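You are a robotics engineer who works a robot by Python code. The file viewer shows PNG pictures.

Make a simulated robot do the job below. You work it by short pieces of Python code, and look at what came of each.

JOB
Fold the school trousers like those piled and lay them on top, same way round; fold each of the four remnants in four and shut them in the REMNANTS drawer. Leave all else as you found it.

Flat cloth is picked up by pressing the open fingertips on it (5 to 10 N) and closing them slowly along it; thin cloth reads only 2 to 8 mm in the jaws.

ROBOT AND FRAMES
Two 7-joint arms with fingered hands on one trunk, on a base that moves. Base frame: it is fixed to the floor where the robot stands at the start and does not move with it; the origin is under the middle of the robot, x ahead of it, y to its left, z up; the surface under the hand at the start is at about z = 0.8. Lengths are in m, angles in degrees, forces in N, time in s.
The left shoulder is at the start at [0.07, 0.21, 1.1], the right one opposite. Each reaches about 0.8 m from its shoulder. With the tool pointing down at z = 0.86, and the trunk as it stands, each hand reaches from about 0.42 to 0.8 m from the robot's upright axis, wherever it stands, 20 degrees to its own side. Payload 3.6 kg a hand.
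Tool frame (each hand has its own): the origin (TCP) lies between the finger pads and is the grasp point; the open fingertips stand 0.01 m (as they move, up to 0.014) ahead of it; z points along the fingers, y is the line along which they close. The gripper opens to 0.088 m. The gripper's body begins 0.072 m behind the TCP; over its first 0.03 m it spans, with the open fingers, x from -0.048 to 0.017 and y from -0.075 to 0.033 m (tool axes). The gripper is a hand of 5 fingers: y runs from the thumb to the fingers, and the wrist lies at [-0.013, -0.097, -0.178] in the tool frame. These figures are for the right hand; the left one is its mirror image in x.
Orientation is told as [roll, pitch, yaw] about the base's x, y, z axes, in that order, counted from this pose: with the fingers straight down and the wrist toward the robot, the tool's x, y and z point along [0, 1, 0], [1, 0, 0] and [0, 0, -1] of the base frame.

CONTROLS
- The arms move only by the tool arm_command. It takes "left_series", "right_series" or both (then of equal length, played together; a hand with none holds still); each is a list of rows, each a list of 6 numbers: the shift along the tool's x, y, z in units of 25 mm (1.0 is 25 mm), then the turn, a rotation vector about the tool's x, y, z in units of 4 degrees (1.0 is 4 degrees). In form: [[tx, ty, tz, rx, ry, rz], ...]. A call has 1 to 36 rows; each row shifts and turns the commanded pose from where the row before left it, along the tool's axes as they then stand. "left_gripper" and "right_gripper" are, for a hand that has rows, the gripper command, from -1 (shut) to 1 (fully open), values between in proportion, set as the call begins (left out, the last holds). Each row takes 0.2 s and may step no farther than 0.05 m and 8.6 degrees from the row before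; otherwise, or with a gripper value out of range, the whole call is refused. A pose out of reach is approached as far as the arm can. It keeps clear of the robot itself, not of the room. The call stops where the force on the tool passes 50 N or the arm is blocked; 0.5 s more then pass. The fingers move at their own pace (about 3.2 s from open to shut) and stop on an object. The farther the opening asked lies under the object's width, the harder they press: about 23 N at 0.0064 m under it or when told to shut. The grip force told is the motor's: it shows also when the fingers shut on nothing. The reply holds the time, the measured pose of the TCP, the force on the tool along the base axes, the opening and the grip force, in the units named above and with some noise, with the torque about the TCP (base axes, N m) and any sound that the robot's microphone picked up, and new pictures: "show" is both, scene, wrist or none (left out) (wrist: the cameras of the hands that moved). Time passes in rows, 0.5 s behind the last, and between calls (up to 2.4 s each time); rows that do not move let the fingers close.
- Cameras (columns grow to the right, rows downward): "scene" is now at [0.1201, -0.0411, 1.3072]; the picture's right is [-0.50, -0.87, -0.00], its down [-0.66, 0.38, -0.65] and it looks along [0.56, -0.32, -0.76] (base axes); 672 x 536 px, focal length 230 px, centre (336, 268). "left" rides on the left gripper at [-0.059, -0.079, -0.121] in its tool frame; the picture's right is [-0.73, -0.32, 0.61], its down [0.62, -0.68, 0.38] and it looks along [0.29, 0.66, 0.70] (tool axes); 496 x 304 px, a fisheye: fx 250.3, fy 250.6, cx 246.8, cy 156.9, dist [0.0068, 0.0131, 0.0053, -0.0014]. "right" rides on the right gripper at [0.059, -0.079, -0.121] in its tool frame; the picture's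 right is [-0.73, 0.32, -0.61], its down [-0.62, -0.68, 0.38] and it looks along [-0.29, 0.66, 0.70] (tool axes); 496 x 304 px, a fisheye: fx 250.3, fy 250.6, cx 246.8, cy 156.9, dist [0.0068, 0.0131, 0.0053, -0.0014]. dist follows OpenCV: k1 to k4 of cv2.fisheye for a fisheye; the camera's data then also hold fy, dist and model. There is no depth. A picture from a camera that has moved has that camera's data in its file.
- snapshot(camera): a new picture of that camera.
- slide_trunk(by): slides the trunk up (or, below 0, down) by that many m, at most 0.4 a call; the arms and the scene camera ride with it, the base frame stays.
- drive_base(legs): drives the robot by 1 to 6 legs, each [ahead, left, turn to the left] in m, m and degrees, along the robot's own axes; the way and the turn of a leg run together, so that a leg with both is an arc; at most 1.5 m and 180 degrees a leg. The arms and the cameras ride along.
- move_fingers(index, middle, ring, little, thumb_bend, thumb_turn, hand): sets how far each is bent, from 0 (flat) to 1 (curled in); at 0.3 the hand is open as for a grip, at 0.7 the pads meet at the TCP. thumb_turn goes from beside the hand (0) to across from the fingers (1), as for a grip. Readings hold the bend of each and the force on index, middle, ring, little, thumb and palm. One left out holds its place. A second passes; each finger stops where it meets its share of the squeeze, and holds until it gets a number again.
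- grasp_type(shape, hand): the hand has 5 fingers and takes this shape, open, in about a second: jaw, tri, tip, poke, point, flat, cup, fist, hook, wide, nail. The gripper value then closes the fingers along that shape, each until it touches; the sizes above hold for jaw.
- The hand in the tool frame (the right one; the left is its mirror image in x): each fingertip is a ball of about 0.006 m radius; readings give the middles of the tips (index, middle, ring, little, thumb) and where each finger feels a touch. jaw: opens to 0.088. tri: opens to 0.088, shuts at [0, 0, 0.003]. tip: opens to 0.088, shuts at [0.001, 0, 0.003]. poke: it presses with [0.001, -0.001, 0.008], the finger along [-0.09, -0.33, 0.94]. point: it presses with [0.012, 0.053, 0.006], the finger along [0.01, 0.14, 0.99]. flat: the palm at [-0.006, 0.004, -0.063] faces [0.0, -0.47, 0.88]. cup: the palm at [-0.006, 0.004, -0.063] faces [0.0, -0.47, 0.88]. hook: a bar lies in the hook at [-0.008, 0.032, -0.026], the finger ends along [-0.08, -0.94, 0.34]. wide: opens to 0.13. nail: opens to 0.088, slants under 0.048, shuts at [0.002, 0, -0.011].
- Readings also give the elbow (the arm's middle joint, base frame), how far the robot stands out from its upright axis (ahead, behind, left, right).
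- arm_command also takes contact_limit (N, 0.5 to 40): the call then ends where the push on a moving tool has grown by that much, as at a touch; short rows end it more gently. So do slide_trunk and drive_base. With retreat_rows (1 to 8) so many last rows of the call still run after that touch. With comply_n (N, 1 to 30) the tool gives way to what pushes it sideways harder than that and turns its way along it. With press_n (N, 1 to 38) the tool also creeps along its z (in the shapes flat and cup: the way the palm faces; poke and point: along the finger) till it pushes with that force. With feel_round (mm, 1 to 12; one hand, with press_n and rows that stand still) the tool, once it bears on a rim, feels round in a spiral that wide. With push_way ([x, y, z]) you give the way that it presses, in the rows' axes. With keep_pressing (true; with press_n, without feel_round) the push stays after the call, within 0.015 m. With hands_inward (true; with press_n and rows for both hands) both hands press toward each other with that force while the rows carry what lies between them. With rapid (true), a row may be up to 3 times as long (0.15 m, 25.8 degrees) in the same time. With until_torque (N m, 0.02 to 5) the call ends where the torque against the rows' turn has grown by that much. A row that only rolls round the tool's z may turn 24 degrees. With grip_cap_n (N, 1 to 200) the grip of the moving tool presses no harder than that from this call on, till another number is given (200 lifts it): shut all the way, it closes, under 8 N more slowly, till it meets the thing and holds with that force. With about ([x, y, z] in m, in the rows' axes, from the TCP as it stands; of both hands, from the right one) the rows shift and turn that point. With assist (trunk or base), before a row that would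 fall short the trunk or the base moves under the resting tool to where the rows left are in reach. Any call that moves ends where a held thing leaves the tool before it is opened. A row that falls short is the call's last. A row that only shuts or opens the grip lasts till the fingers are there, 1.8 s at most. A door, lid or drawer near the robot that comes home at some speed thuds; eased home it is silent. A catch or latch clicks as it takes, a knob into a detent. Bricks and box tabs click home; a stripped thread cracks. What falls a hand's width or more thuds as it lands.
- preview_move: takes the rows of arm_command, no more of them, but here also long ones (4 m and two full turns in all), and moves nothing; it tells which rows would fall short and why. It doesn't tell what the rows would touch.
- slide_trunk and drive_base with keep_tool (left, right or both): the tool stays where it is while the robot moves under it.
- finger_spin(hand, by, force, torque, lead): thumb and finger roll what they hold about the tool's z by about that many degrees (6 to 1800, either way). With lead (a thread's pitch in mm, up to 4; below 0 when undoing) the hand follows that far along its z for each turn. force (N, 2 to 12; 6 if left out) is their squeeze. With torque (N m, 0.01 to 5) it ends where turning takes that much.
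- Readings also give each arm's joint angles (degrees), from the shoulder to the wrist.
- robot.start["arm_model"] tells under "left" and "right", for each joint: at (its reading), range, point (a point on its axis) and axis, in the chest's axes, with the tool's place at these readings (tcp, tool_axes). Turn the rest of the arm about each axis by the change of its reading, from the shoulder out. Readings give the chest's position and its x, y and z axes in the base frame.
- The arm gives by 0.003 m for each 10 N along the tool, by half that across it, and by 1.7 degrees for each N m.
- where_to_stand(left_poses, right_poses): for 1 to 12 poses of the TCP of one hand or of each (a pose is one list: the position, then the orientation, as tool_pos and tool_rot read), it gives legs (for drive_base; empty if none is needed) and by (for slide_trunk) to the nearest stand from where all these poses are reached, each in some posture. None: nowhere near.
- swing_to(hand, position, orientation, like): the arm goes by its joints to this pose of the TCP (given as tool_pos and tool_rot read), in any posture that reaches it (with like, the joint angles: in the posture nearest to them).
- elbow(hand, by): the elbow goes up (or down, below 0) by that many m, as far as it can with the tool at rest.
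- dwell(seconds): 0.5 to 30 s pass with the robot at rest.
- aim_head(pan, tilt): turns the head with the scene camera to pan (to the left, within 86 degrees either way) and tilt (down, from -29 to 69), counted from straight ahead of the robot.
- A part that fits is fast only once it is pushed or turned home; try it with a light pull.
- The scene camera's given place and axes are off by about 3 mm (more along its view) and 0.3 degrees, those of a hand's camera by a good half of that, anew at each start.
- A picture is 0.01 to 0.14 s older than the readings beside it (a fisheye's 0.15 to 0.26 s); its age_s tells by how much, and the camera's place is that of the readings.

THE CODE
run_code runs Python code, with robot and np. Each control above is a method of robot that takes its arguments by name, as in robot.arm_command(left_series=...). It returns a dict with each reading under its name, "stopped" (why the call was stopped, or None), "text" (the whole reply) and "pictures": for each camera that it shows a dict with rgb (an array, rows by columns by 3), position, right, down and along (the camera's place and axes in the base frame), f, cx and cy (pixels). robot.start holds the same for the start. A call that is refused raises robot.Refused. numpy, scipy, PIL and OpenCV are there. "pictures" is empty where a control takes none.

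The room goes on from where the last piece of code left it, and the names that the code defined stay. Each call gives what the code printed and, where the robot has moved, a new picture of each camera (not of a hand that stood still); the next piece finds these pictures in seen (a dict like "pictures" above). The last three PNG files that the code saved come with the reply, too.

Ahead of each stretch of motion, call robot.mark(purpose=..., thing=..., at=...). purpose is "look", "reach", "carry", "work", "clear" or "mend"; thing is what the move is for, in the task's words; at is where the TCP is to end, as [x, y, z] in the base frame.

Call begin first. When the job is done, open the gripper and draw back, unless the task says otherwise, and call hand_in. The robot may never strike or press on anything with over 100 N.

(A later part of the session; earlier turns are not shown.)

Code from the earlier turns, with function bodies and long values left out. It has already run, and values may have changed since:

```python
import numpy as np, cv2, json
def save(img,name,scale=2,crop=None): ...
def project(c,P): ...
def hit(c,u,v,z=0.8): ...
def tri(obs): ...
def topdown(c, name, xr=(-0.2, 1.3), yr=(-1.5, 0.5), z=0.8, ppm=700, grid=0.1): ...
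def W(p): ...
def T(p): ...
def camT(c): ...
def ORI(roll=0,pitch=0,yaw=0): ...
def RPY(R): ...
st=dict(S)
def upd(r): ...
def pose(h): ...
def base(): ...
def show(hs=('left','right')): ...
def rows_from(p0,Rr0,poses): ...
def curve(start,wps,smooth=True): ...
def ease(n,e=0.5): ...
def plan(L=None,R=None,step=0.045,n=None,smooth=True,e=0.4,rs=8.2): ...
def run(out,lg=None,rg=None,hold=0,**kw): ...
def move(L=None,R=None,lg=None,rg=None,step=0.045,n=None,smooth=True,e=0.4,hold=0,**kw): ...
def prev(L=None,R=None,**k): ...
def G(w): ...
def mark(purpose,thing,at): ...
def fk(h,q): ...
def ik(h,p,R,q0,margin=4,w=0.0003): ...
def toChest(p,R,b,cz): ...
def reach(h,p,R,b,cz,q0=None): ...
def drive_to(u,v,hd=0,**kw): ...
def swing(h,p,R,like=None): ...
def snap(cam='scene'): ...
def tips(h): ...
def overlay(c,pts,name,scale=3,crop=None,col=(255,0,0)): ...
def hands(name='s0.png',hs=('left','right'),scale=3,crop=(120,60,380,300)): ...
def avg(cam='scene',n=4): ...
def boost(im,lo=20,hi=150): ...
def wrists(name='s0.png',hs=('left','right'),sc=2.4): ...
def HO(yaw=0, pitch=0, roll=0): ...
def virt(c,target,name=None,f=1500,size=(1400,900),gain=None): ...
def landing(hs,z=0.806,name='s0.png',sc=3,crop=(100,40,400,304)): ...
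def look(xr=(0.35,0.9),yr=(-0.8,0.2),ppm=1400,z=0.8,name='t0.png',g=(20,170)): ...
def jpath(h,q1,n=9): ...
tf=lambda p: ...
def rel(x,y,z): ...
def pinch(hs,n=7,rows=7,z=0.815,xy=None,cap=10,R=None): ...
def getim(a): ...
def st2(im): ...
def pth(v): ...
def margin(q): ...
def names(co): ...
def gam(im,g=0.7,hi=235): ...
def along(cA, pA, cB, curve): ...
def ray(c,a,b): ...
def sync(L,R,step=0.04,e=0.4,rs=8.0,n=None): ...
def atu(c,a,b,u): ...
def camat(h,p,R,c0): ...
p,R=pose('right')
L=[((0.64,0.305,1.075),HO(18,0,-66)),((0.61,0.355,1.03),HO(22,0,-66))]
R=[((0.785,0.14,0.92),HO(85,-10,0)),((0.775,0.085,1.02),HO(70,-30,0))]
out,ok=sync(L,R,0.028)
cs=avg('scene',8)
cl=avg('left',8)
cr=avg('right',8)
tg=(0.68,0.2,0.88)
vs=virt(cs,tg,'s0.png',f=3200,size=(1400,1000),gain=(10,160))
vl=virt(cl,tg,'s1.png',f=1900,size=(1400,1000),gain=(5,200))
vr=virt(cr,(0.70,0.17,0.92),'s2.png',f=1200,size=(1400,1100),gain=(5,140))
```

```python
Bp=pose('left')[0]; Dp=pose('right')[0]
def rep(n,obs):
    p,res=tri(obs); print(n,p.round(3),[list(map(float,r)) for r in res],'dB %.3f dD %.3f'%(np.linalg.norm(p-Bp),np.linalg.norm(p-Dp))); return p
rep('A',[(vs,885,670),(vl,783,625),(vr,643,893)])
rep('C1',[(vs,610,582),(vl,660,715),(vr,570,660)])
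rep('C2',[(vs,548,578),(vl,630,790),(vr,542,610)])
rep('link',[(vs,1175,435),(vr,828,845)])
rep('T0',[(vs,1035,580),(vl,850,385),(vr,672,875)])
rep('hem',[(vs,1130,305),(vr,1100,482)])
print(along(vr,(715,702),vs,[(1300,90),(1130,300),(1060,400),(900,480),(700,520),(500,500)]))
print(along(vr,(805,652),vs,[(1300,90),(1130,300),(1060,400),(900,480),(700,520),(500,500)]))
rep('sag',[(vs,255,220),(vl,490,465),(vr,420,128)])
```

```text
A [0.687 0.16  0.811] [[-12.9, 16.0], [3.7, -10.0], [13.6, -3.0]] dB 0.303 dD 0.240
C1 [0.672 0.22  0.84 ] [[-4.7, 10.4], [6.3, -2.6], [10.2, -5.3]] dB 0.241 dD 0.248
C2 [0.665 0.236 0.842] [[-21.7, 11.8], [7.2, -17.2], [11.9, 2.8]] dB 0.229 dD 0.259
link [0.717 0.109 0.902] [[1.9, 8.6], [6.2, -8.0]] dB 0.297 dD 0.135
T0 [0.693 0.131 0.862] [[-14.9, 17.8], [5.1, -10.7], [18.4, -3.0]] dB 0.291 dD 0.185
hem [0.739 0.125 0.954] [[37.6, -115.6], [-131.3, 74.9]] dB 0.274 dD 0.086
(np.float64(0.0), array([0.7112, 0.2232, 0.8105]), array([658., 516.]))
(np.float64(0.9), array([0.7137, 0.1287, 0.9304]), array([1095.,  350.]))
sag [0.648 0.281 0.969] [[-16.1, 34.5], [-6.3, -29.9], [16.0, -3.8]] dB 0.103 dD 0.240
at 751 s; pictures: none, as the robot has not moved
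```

```python
for b,cz in [((0.13,0.16,0),1.26),((0.13,0.18,0),1.20),((0.15,0.18,0),1.22)]:
    print('base',b,cz)
    for h,p,R in [('left',(0.61,0.354,1.03),HO(22,0,-66)),('left',(0.47,0.305,1.05),HO(0,0,-60)),('left',(0.47,0.305,1.05),HO(-20,0,-50)),('left',(0.60,0.425,0.835),HO(10,0,-40)),
                  ('right',(0.775,0.085,1.02),HO(70,-30,0)),('right',(0.63,0.035,1.04),HO(70,-30,0)),('right',(0.825,0.17,0.825),HO(60,-30,0)),
                  ('left',(0.555,0.22,0.811),HO(-100,-2,0)),('left',(0.555,0.22,0.811),HO(20,-2,0)),('left',(0.83,0.41,0.83),HO(-100,0,25)),('left',(0.83,0.41,0.83),HO(20,-30,0))]:
        print(' ',h,p,np.round(RPY(R)),reach(h,p,R,b,cz))
```

```text
base (0.13, 0.16, 0) 1.26
  left (0.61, 0.354, 1.03) [-66.   0.  22.] (array([ -3.,   4.,  19., 126.,  51., -67.,  36.]), np.float64(0.0), array([0.08, 0.24, 0.95]))
  left (0.47, 0.305, 1.05) [-60.   0.   0.] (array([-24.,  35.,  13., 140.,  78., -54.,  36.]), np.float64(0.0152), array([-0.01,  0.39,  1.02]))
  left (0.47, 0.305, 1.05) [-50.   0. -20.] (array([ -9.,  34.,  11., 137.,  81., -77.,  27.]), np.float64(0.0), array([0.06, 0.39, 1.01]))
  left (0.6, 0.425, 0.835) [-40.   0.  10.] (array([ -5.,  13.,  17.,  97.,  54., -61.,   0.]), np.float64(0.0), array([0.07, 0.29, 0.96]))
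  right (0.775, 0.085, 1.02) [  0. -30.  70.] (array([ 47.,   8.,  -7.,  60.,  72., -77., -66.]), np.float64(0.0), array([ 0.31, -0.25,  1.07]))
  right (0.63, 0.035, 1.04) [  0. -30.  70.] (array([ 21.,  26.,  -6., 105.,  83., -77., -47.]), np.float64(0.0), array([ 0.2 , -0.34,  1.01]))
  right (0.825, 0.17, 0.825) [  0. -30.  60.] (array([  55.,   -3.,  -49.,   11.,  128.,  -37., -107.]), np.float64(0.0367), array([ 0.33, -0.17,  1.1 ]))
  left (0.555, 0.22, 0.811) [   0.   -2. -100.] (array([ 23.,  22., -39.,  86.,  67., -77., -70.]), np.float64(0.0), array([0.2 , 0.31, 1.  ]))
  left (0.555, 0.22, 0.811) [ 0. -2. 20.] (array([ -7.,  -8., -26., 104., -37., -72.,  44.]), np.float64(0.0), array([0.06, 0.15, 0.96]))
  left (0.83, 0.41, 0.83) [  25.    0. -100.] (array([  62.,   16.,  -57.,   11.,  108.,  -58., -136.]), np.float64(0.0435), array([0.34, 0.28, 1.13]))
  left (0.83, 0.41, 0.83) [  0. -30.  20.] (array([ 31.,  -0.,  -2.,  49., -53., -25.,  60.]), np.float64(0.0), array([0.25, 0.21, 1.01]))
base (0.13, 0.18, 0) 1.2
  left (0.61, 0.354, 1.03) [-66.   0.  22.] (array([  4.,   3.,  17., 133.,  44., -77.,  46.]), np.float64(0.0), array([0.12, 0.23, 0.9 ]))
  left (0.47, 0.305, 1.05) [-60.   0.   0.] (array([-14.,  58.,   6., 140.,  86., -43.,  49.]), np.float64(0.04), array([0.06, 0.47, 1.04]))
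  left (0.47, 0.305, 1.05) [-50.   0. -20.] (array([  3.,  41.,   6., 140.,  85., -77.,  41.]), np.float64(0.0077), array([0.11, 0.42, 0.97]))
  left (0.6, 0.425, 0.835) [-40.   0.  10.] (array([ -4.,  13.,  16., 109.,  49., -67.,  12.]), np.float64(0.0), array([0.07, 0.29, 0.9 ]))
  right (0.775, 0.085, 1.02) [  0. -30.  70.] (array([ 52.,  15., -14.,  64.,  80., -77., -58.]), np.float64(0.0), array([ 0.32, -0.28,  1.04]))
  right (0.63, 0.035, 1.04) [  0. -30.  70.] (array([ 28.,  33.,  -7., 107.,  90., -77., -39.]), np.float64(0.0), array([ 0.22, -0.37,  0.99]))
  right (0.825, 0.17, 0.825) [  0. -30.  60.] (array([ 59.,  -1., -35.,  11., 109., -46., -99.]), np.float64(0.0118), array([ 0.34, -0.18,  1.06]))
  left (0.555, 0.22, 0.811) [   0.   -2. -100.] (array([ 30.,  26., -46.,  94.,  72., -77., -58.]), np.float64(0.0), array([0.23, 0.33, 0.96]))
  left (0.555, 0.22, 0.811) [ 0. -2. 20.] (array([ -8., -19., -24., 111., -44., -77.,  34.]), np.float64(0.0), array([0.05, 0.1 , 0.91]))
  left (0.83, 0.41, 0.83) [  25.    0. -100.] (array([  67.,   15.,  -54.,   11.,  103.,  -65., -131.]), np.float64(0.0237), array([0.35, 0.27, 1.1 ]))
  left (0.83, 0.41, 0.83) [  0. -30.  20.] (array([ 29.,   1.,  -7.,  65., -38., -37.,  47.]), np.float64(0.0), array([0.24, 0.21, 0.95]))
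base (0.15, 0.18, 0) 1.22
  left (0.61, 0.354, 1.03) [-66.   0.  22.] (array([ -2.,   2.,  17., 135.,  46., -74.,  44.]), np.float64(0.0), array([0.08, 0.23, 0.91]))
  left (0.47, 0.305, 1.05) [-60.   0.   0.] (array([-25.,  63.,   7., 140.,  92., -32.,  39.]), np.float64(0.0459), array([0.04, 0.49, 1.08]))
  left (0.47, 0.305, 1.05) [-50.   0. -20.] (array([ -4.,  42.,   7., 140.,  87., -74.,  36.]), np.float64(0.0173), array([0.08, 0.42, 0.99]))
  left (0.6, 0.425, 0.835) [-40.   0.  10.] (array([ -9.,  13.,  16., 109.,  51., -64.,   9.]), np.float64(0.0), array([0.05, 0.29, 0.92]))
  right (0.775, 0.085, 1.02) [  0. -30.  70.] (array([ 46.,  15., -12.,  71.,  79., -77., -57.]), np.float64(0.0), array([ 0.3 , -0.28,  1.03]))
  right (0.63, 0.035, 1.04) [  0. -30.  70.] (array([ 22.,  32.,  -4., 111.,  89., -77., -40.]), np.float64(0.0), array([ 0.19, -0.37,  0.99]))
  right (0.825, 0.17, 0.825) [  0. -30.  60.] (array([  57.,   -1.,  -34.,   11.,  110.,  -47., -102.]), np.float64(0.0051), array([ 0.34, -0.19,  1.07]))
  left (0.555, 0.22, 0.811) [   0.   -2. -100.] (array([ 26.,  26., -45.,  96.,  69., -76., -59.]), np.float64(0.0), array([0.21, 0.33, 0.97]))
  left (0.555, 0.22, 0.811) [ 0. -2. 20.] (array([-11., -14., -28., 111., -43., -77.,  40.]), np.float64(0.0), array([0.04, 0.13, 0.93]))
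  left (0.83, 0.41, 0.83) [  25.    0. -100.] (array([  65.,   16.,  -58.,   11.,  108.,  -65., -133.]), np.float64(0.0152), array([0.35, 0.27, 1.11]))
  left (0.83, 0.41, 0.83) [  0. -30.  20.] (array([ 24.,  -2.,  -3.,  68., -41., -34.,  45.]), np.float64(0.0), array([0.22, 0.2 , 0.95]))
at 751 s; pictures: none, as the robot has not moved
```

```python
L=[((0.612,0.335,1.055),HO(8,0,-62))]
R=[((0.77,0.04,1.045),HO(65,-35,0))]
out,ok=sync(L,R,0.025)
if ok:
    mark('work','purple remnant',(0.64,0.04,1.045))
    run(out)
    drive_to(0.103,0.073,0)
show()
cs=avg('scene',4)
vs=virt(cs,(0.58,0.16,0.92),'s0.png',f=1500,size=(1300,1000),gain=(10,170))
wrists('s1.png')
```

```text
3 rows; dist [0.322 0.329 0.335] every row is in reach
t 754.3 stopped None base [ 0.103  0.074 -0.351] chest z 1.2605
  left [0.4845 0.334  1.0549] [-62.1   0.1   7.8] F [-1.4  4.  -1.1] open 0.0 grip 12.4 ff [0.0, 0.0, 0.1, 0.0, 0.0, 0.0] q [93.7, 105.8, -122.3, 130.3, -27.9, 12.0, 165.1]
  right [0.6422 0.0397 1.044 ] [ -0.1 -34.8  65. ] F [-0.7  1.2 -0.3] open 0.0 grip 10.4 ff [0.0, 0.0, 0.0, 0.1, 0.1, 0.0] q [56.9, 46.3, -68.8, 101.9, 102.8, -23.4, -37.7]
at 756 s; pictures: scene, right, left, s0.png, s1.png
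```

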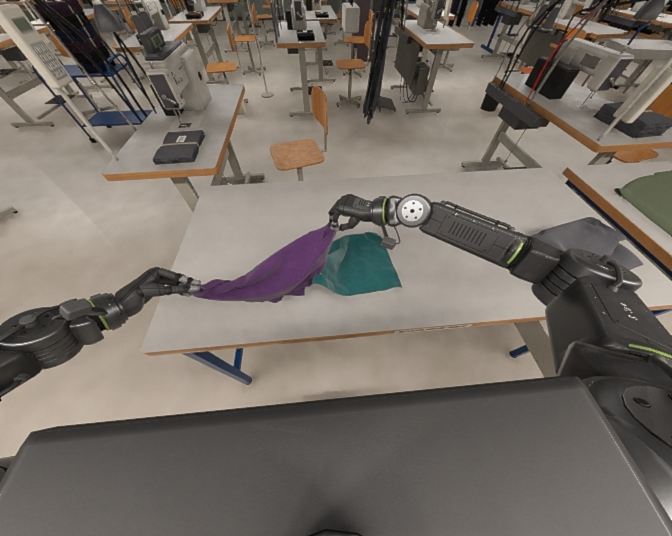

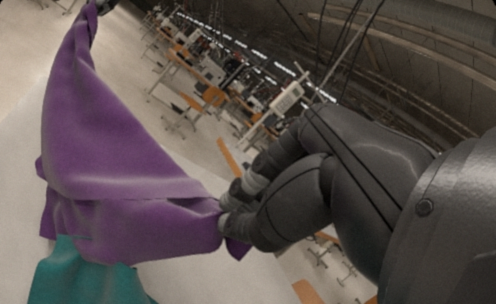

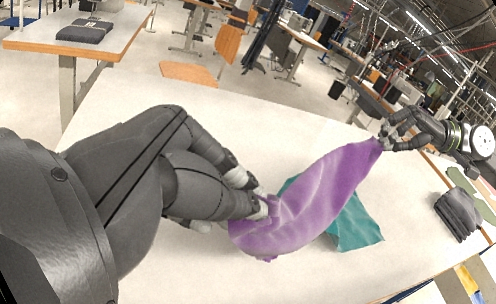

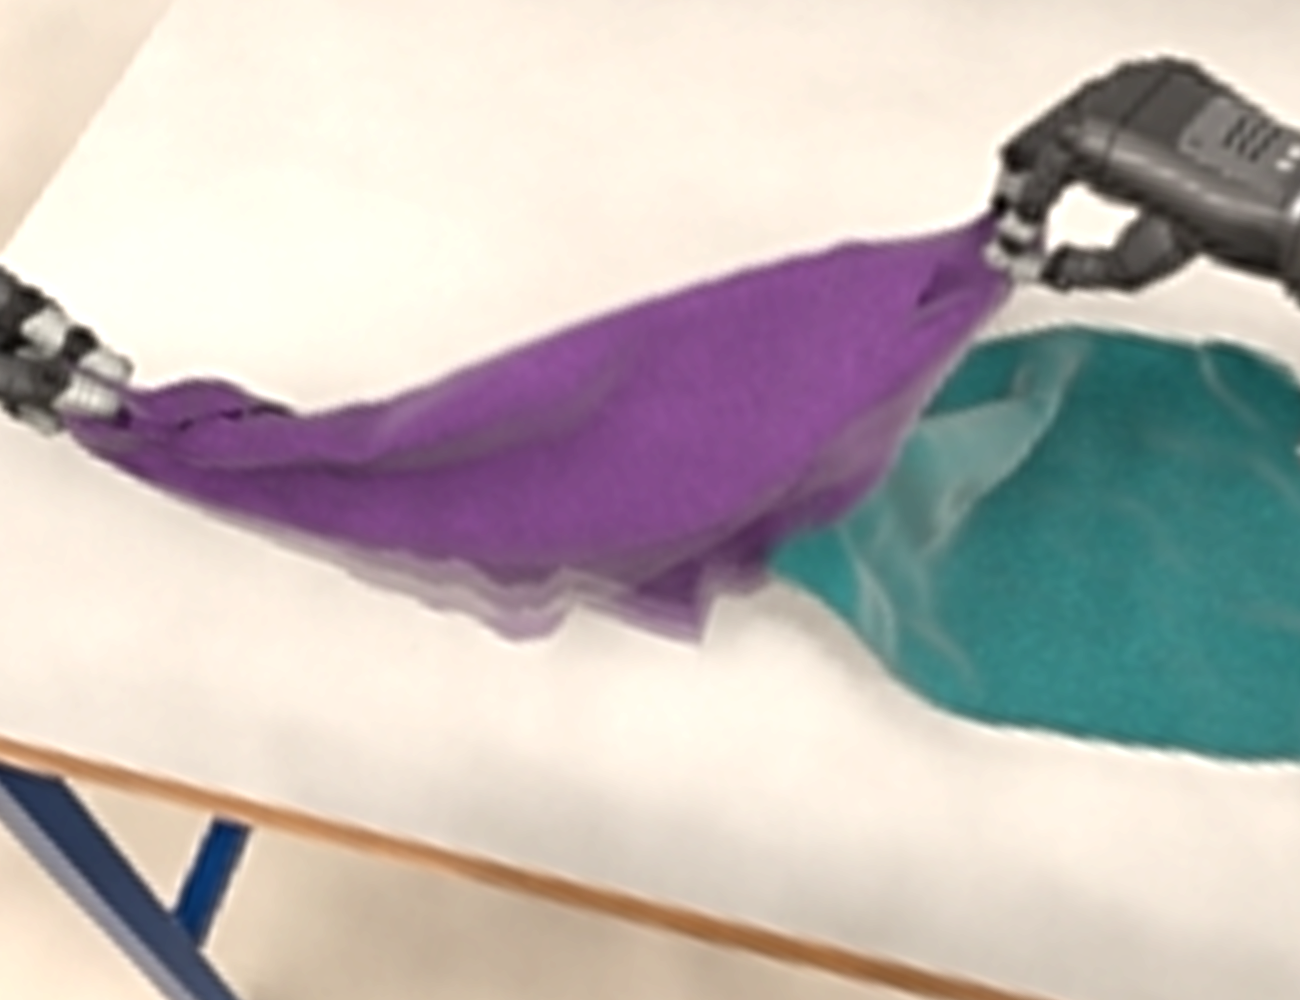

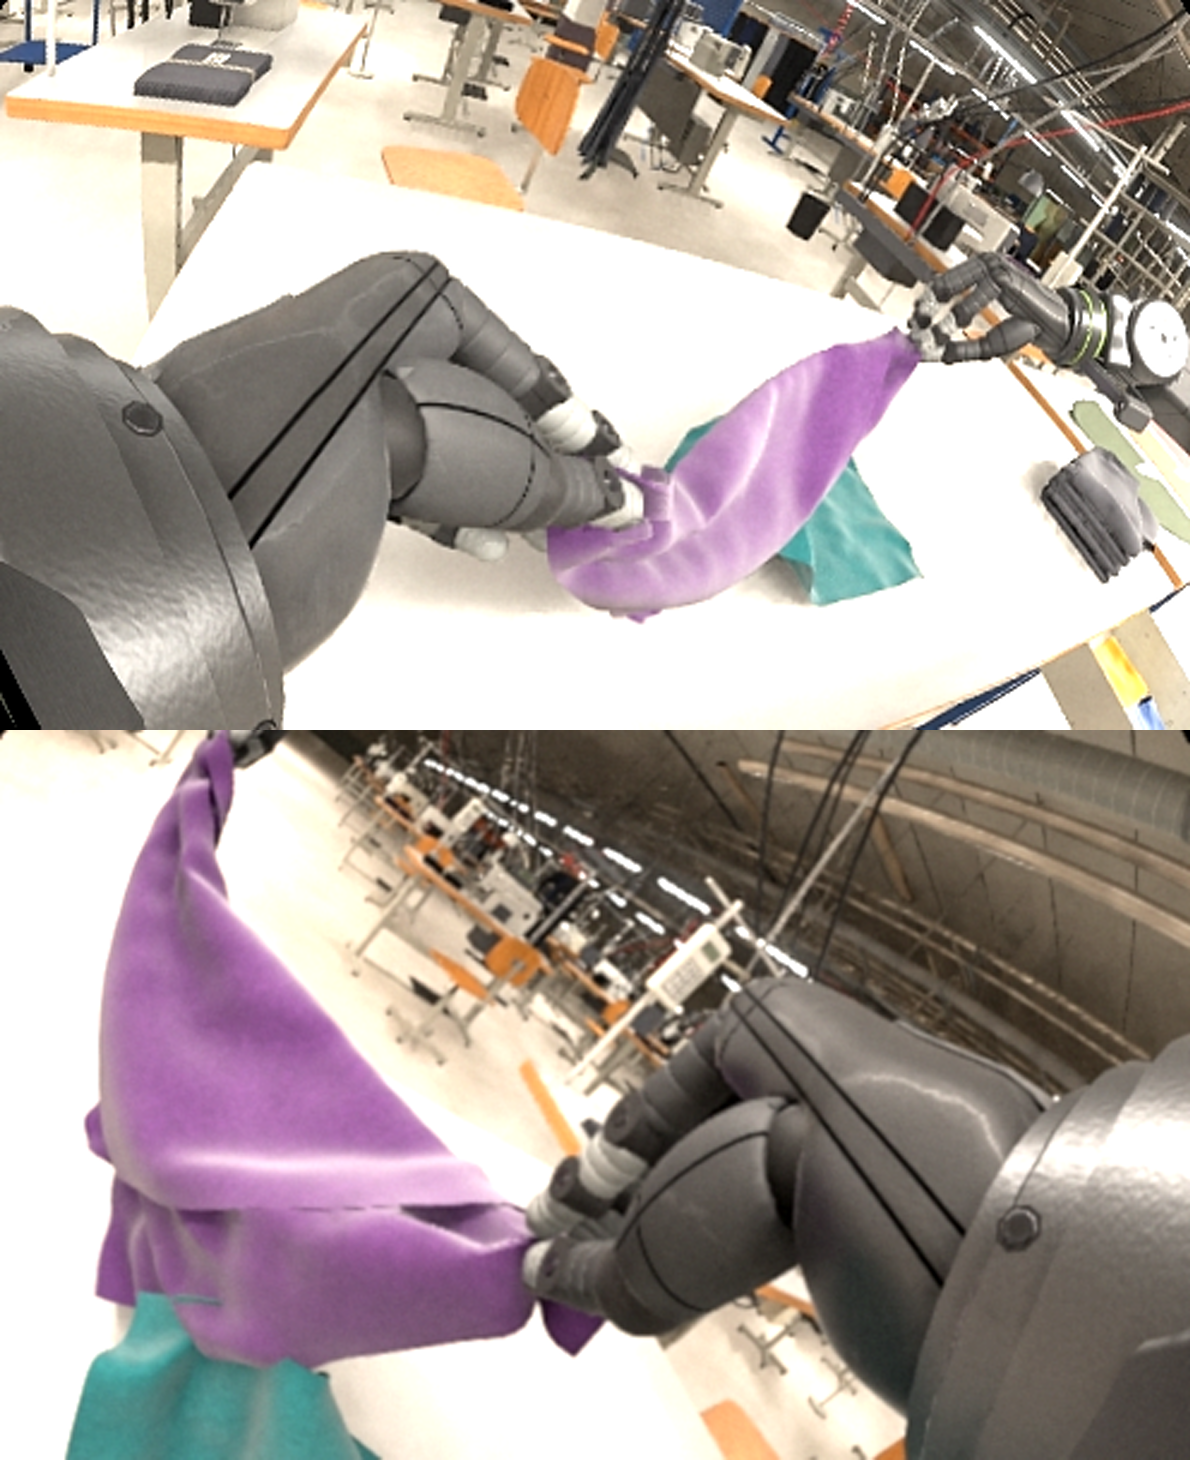

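```python
cs=avg('scene',6); cl=avg('left',6); cr=avg('right',6)
tg=(0.57,0.17,0.88)
vs=virt(cs,tg,'s0.png',f=2600,size=(1400,1000),gain=(10,160))
vr=virt(cr,(0.58,0.14,0.92),'s1.png',f=1100,size=(1400,1100),gain=(5,140))
c=dict(cs); c['rgb']=boost(cs['rgb'],10,170); topdown(c,'s2.png',xr=(0.42,1.0),yr=(-0.3,0.5),ppm=1500,z=0.803);
```

```text
at 756 s; pictures: s0.png, s1.png, s2.png
```

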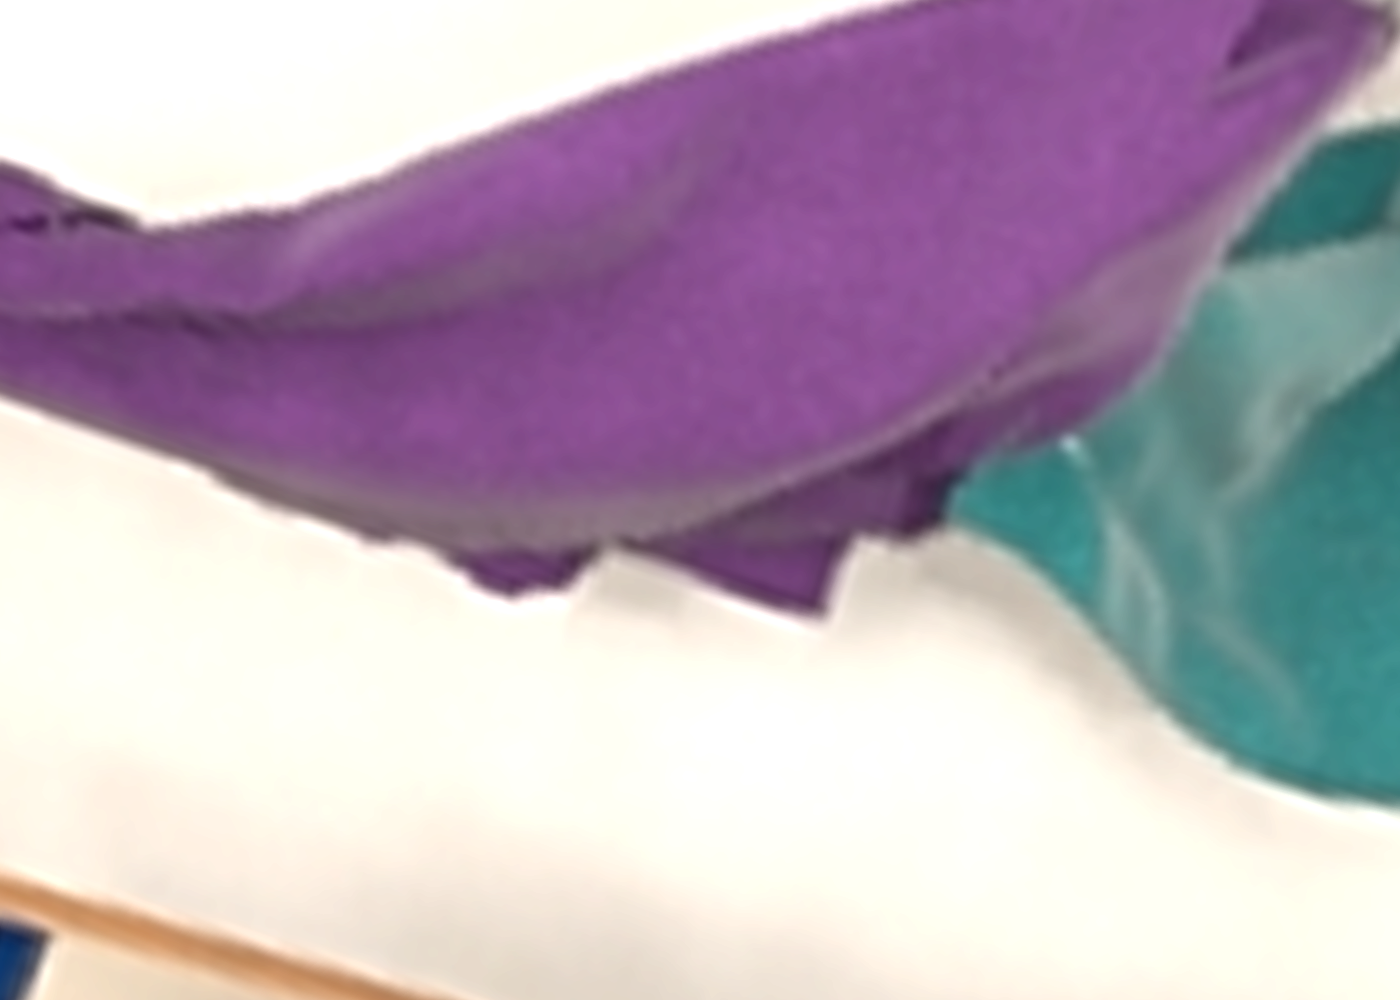

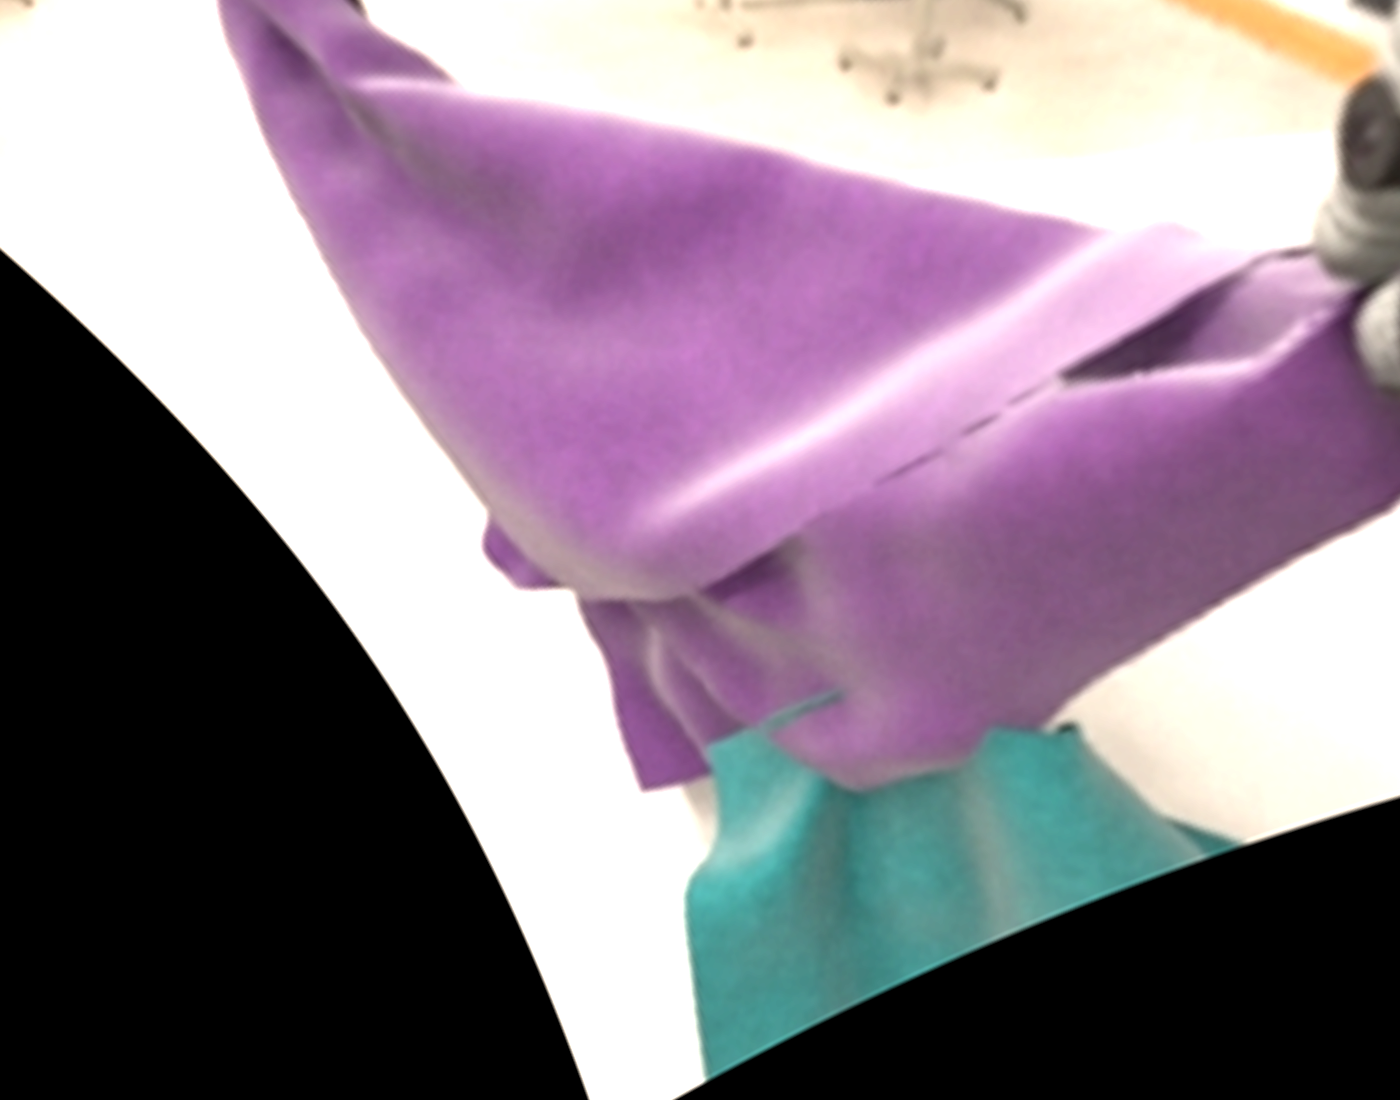

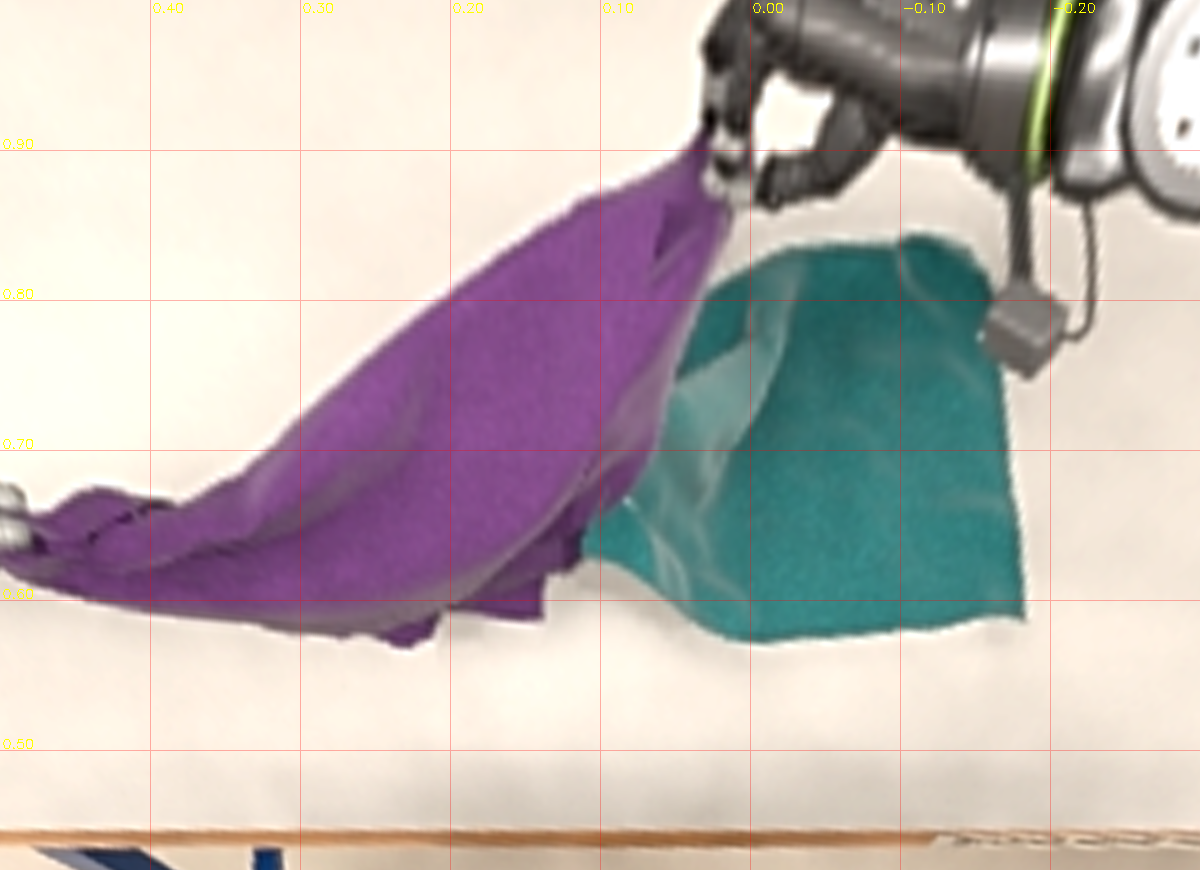

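```python
L=[((0.495,0.345,1.0),HO(6,0,-58)),((0.525,0.37,0.91),HO(3,0,-50)),((0.55,0.385,0.85),HO(0,0,-42))]
R=[((0.658,0.052,0.99),HO(64,-35,0)),((0.705,0.09,0.905),HO(62,-33,0)),((0.738,0.112,0.85),HO(60,-30,0))]
out,ok=sync(L,R,0.03)
if ok:
    mark('work','purple remnant',(0.80,0.20,0.85))
    run(out)
    b=base(); drive_to(b[0]+0.058,b[1]+0.085,0)
show()
cs=look(xr=(0.42,1.0),yr=(-0.25,0.55),ppm=1500,z=0.803,name='s0.png',g=(10,170))
wrists('s1.png')
```

```text
10 rows; dist [0.335 0.335 0.335 0.335 0.334 0.333 0.333 0.332 0.332 0.331] every row is in reach
t 760.5 stopped None base [ 0.16   0.16  -0.051] chest z 1.2619
  left [0.6048 0.472  0.8511] [-42.   -0.2   0.3] F [-0.3  3.5 -0.8] open 0.0 grip 12.0 ff [0.0, 0.0, 0.1, 0.1, 0.1, 0.0] q [68.9, 72.2, -121.5, 91.6, 38.3, 17.9, 85.8]
  right [0.7944 0.2002 0.8506] [  0.  -30.2  60.2] F [-0.6  0.6  0.2] open 0.0 grip 10.4 ff [0.1, 0.0, 0.1, 0.1, 0.0, 0.0] q [46.5, 6.0, -52.9, 39.0, 114.8, -32.6, -86.3]
at 761 s; pictures: scene, right, left, s0.png, s1.png
```

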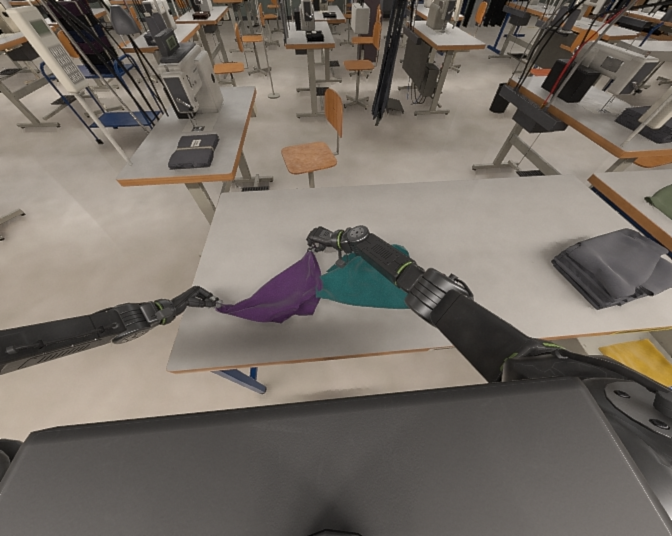

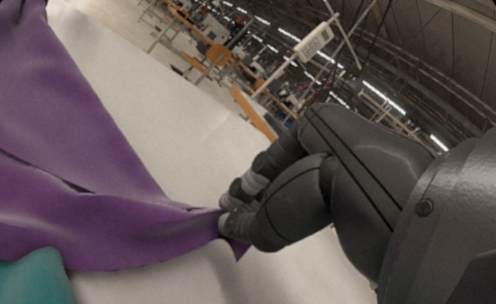

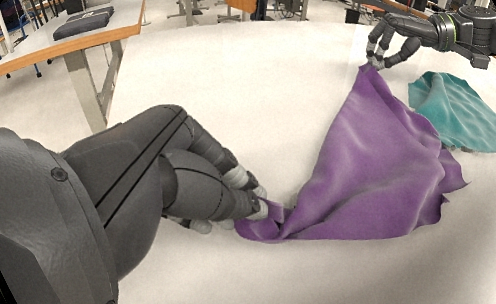

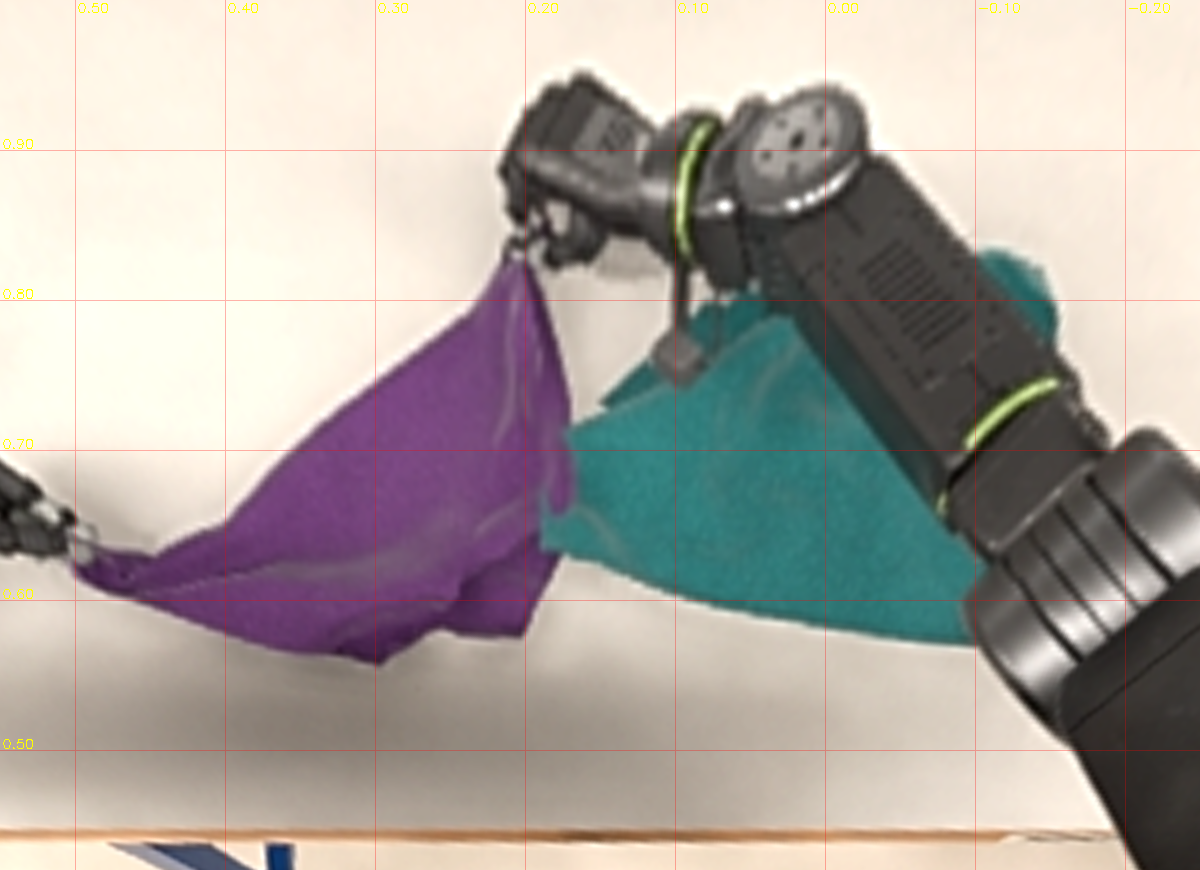

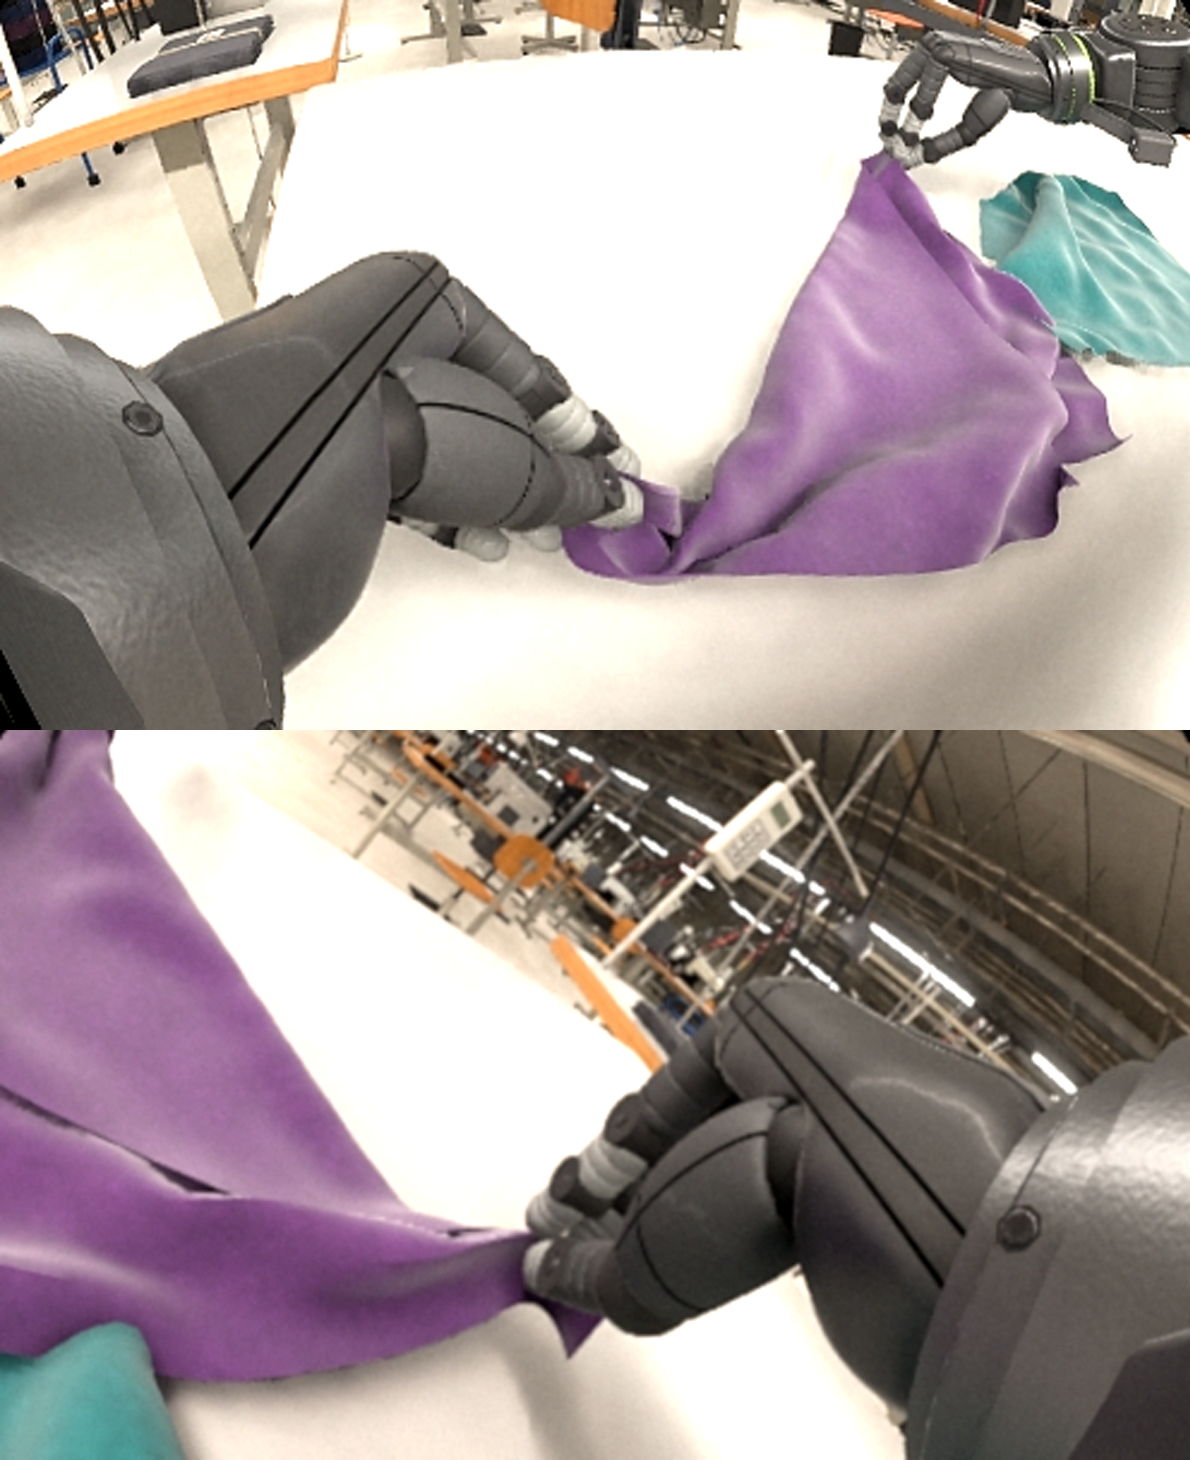

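```python
cs=avg('scene',10); cl=avg('left',10)
vs=virt(cs,(0.61,0.30,0.81),'s0.png',f=3800,size=(1500,1000),gain=(10,130))
vl=virt(cl,(0.59,0.28,0.81),'s1.png',f=2200,size=(1400,1000),gain=(10,180))
vl2=virt(cl,(0.615,0.42,0.82),'s2.png',f=1800,size=(1400,1000),gain=(10,180))
print(cl['position'])
```

```text
[0.52559325 0.50974208 0.9796    ]
at 761 s; pictures: s0.png, s1.png, s2.png
```

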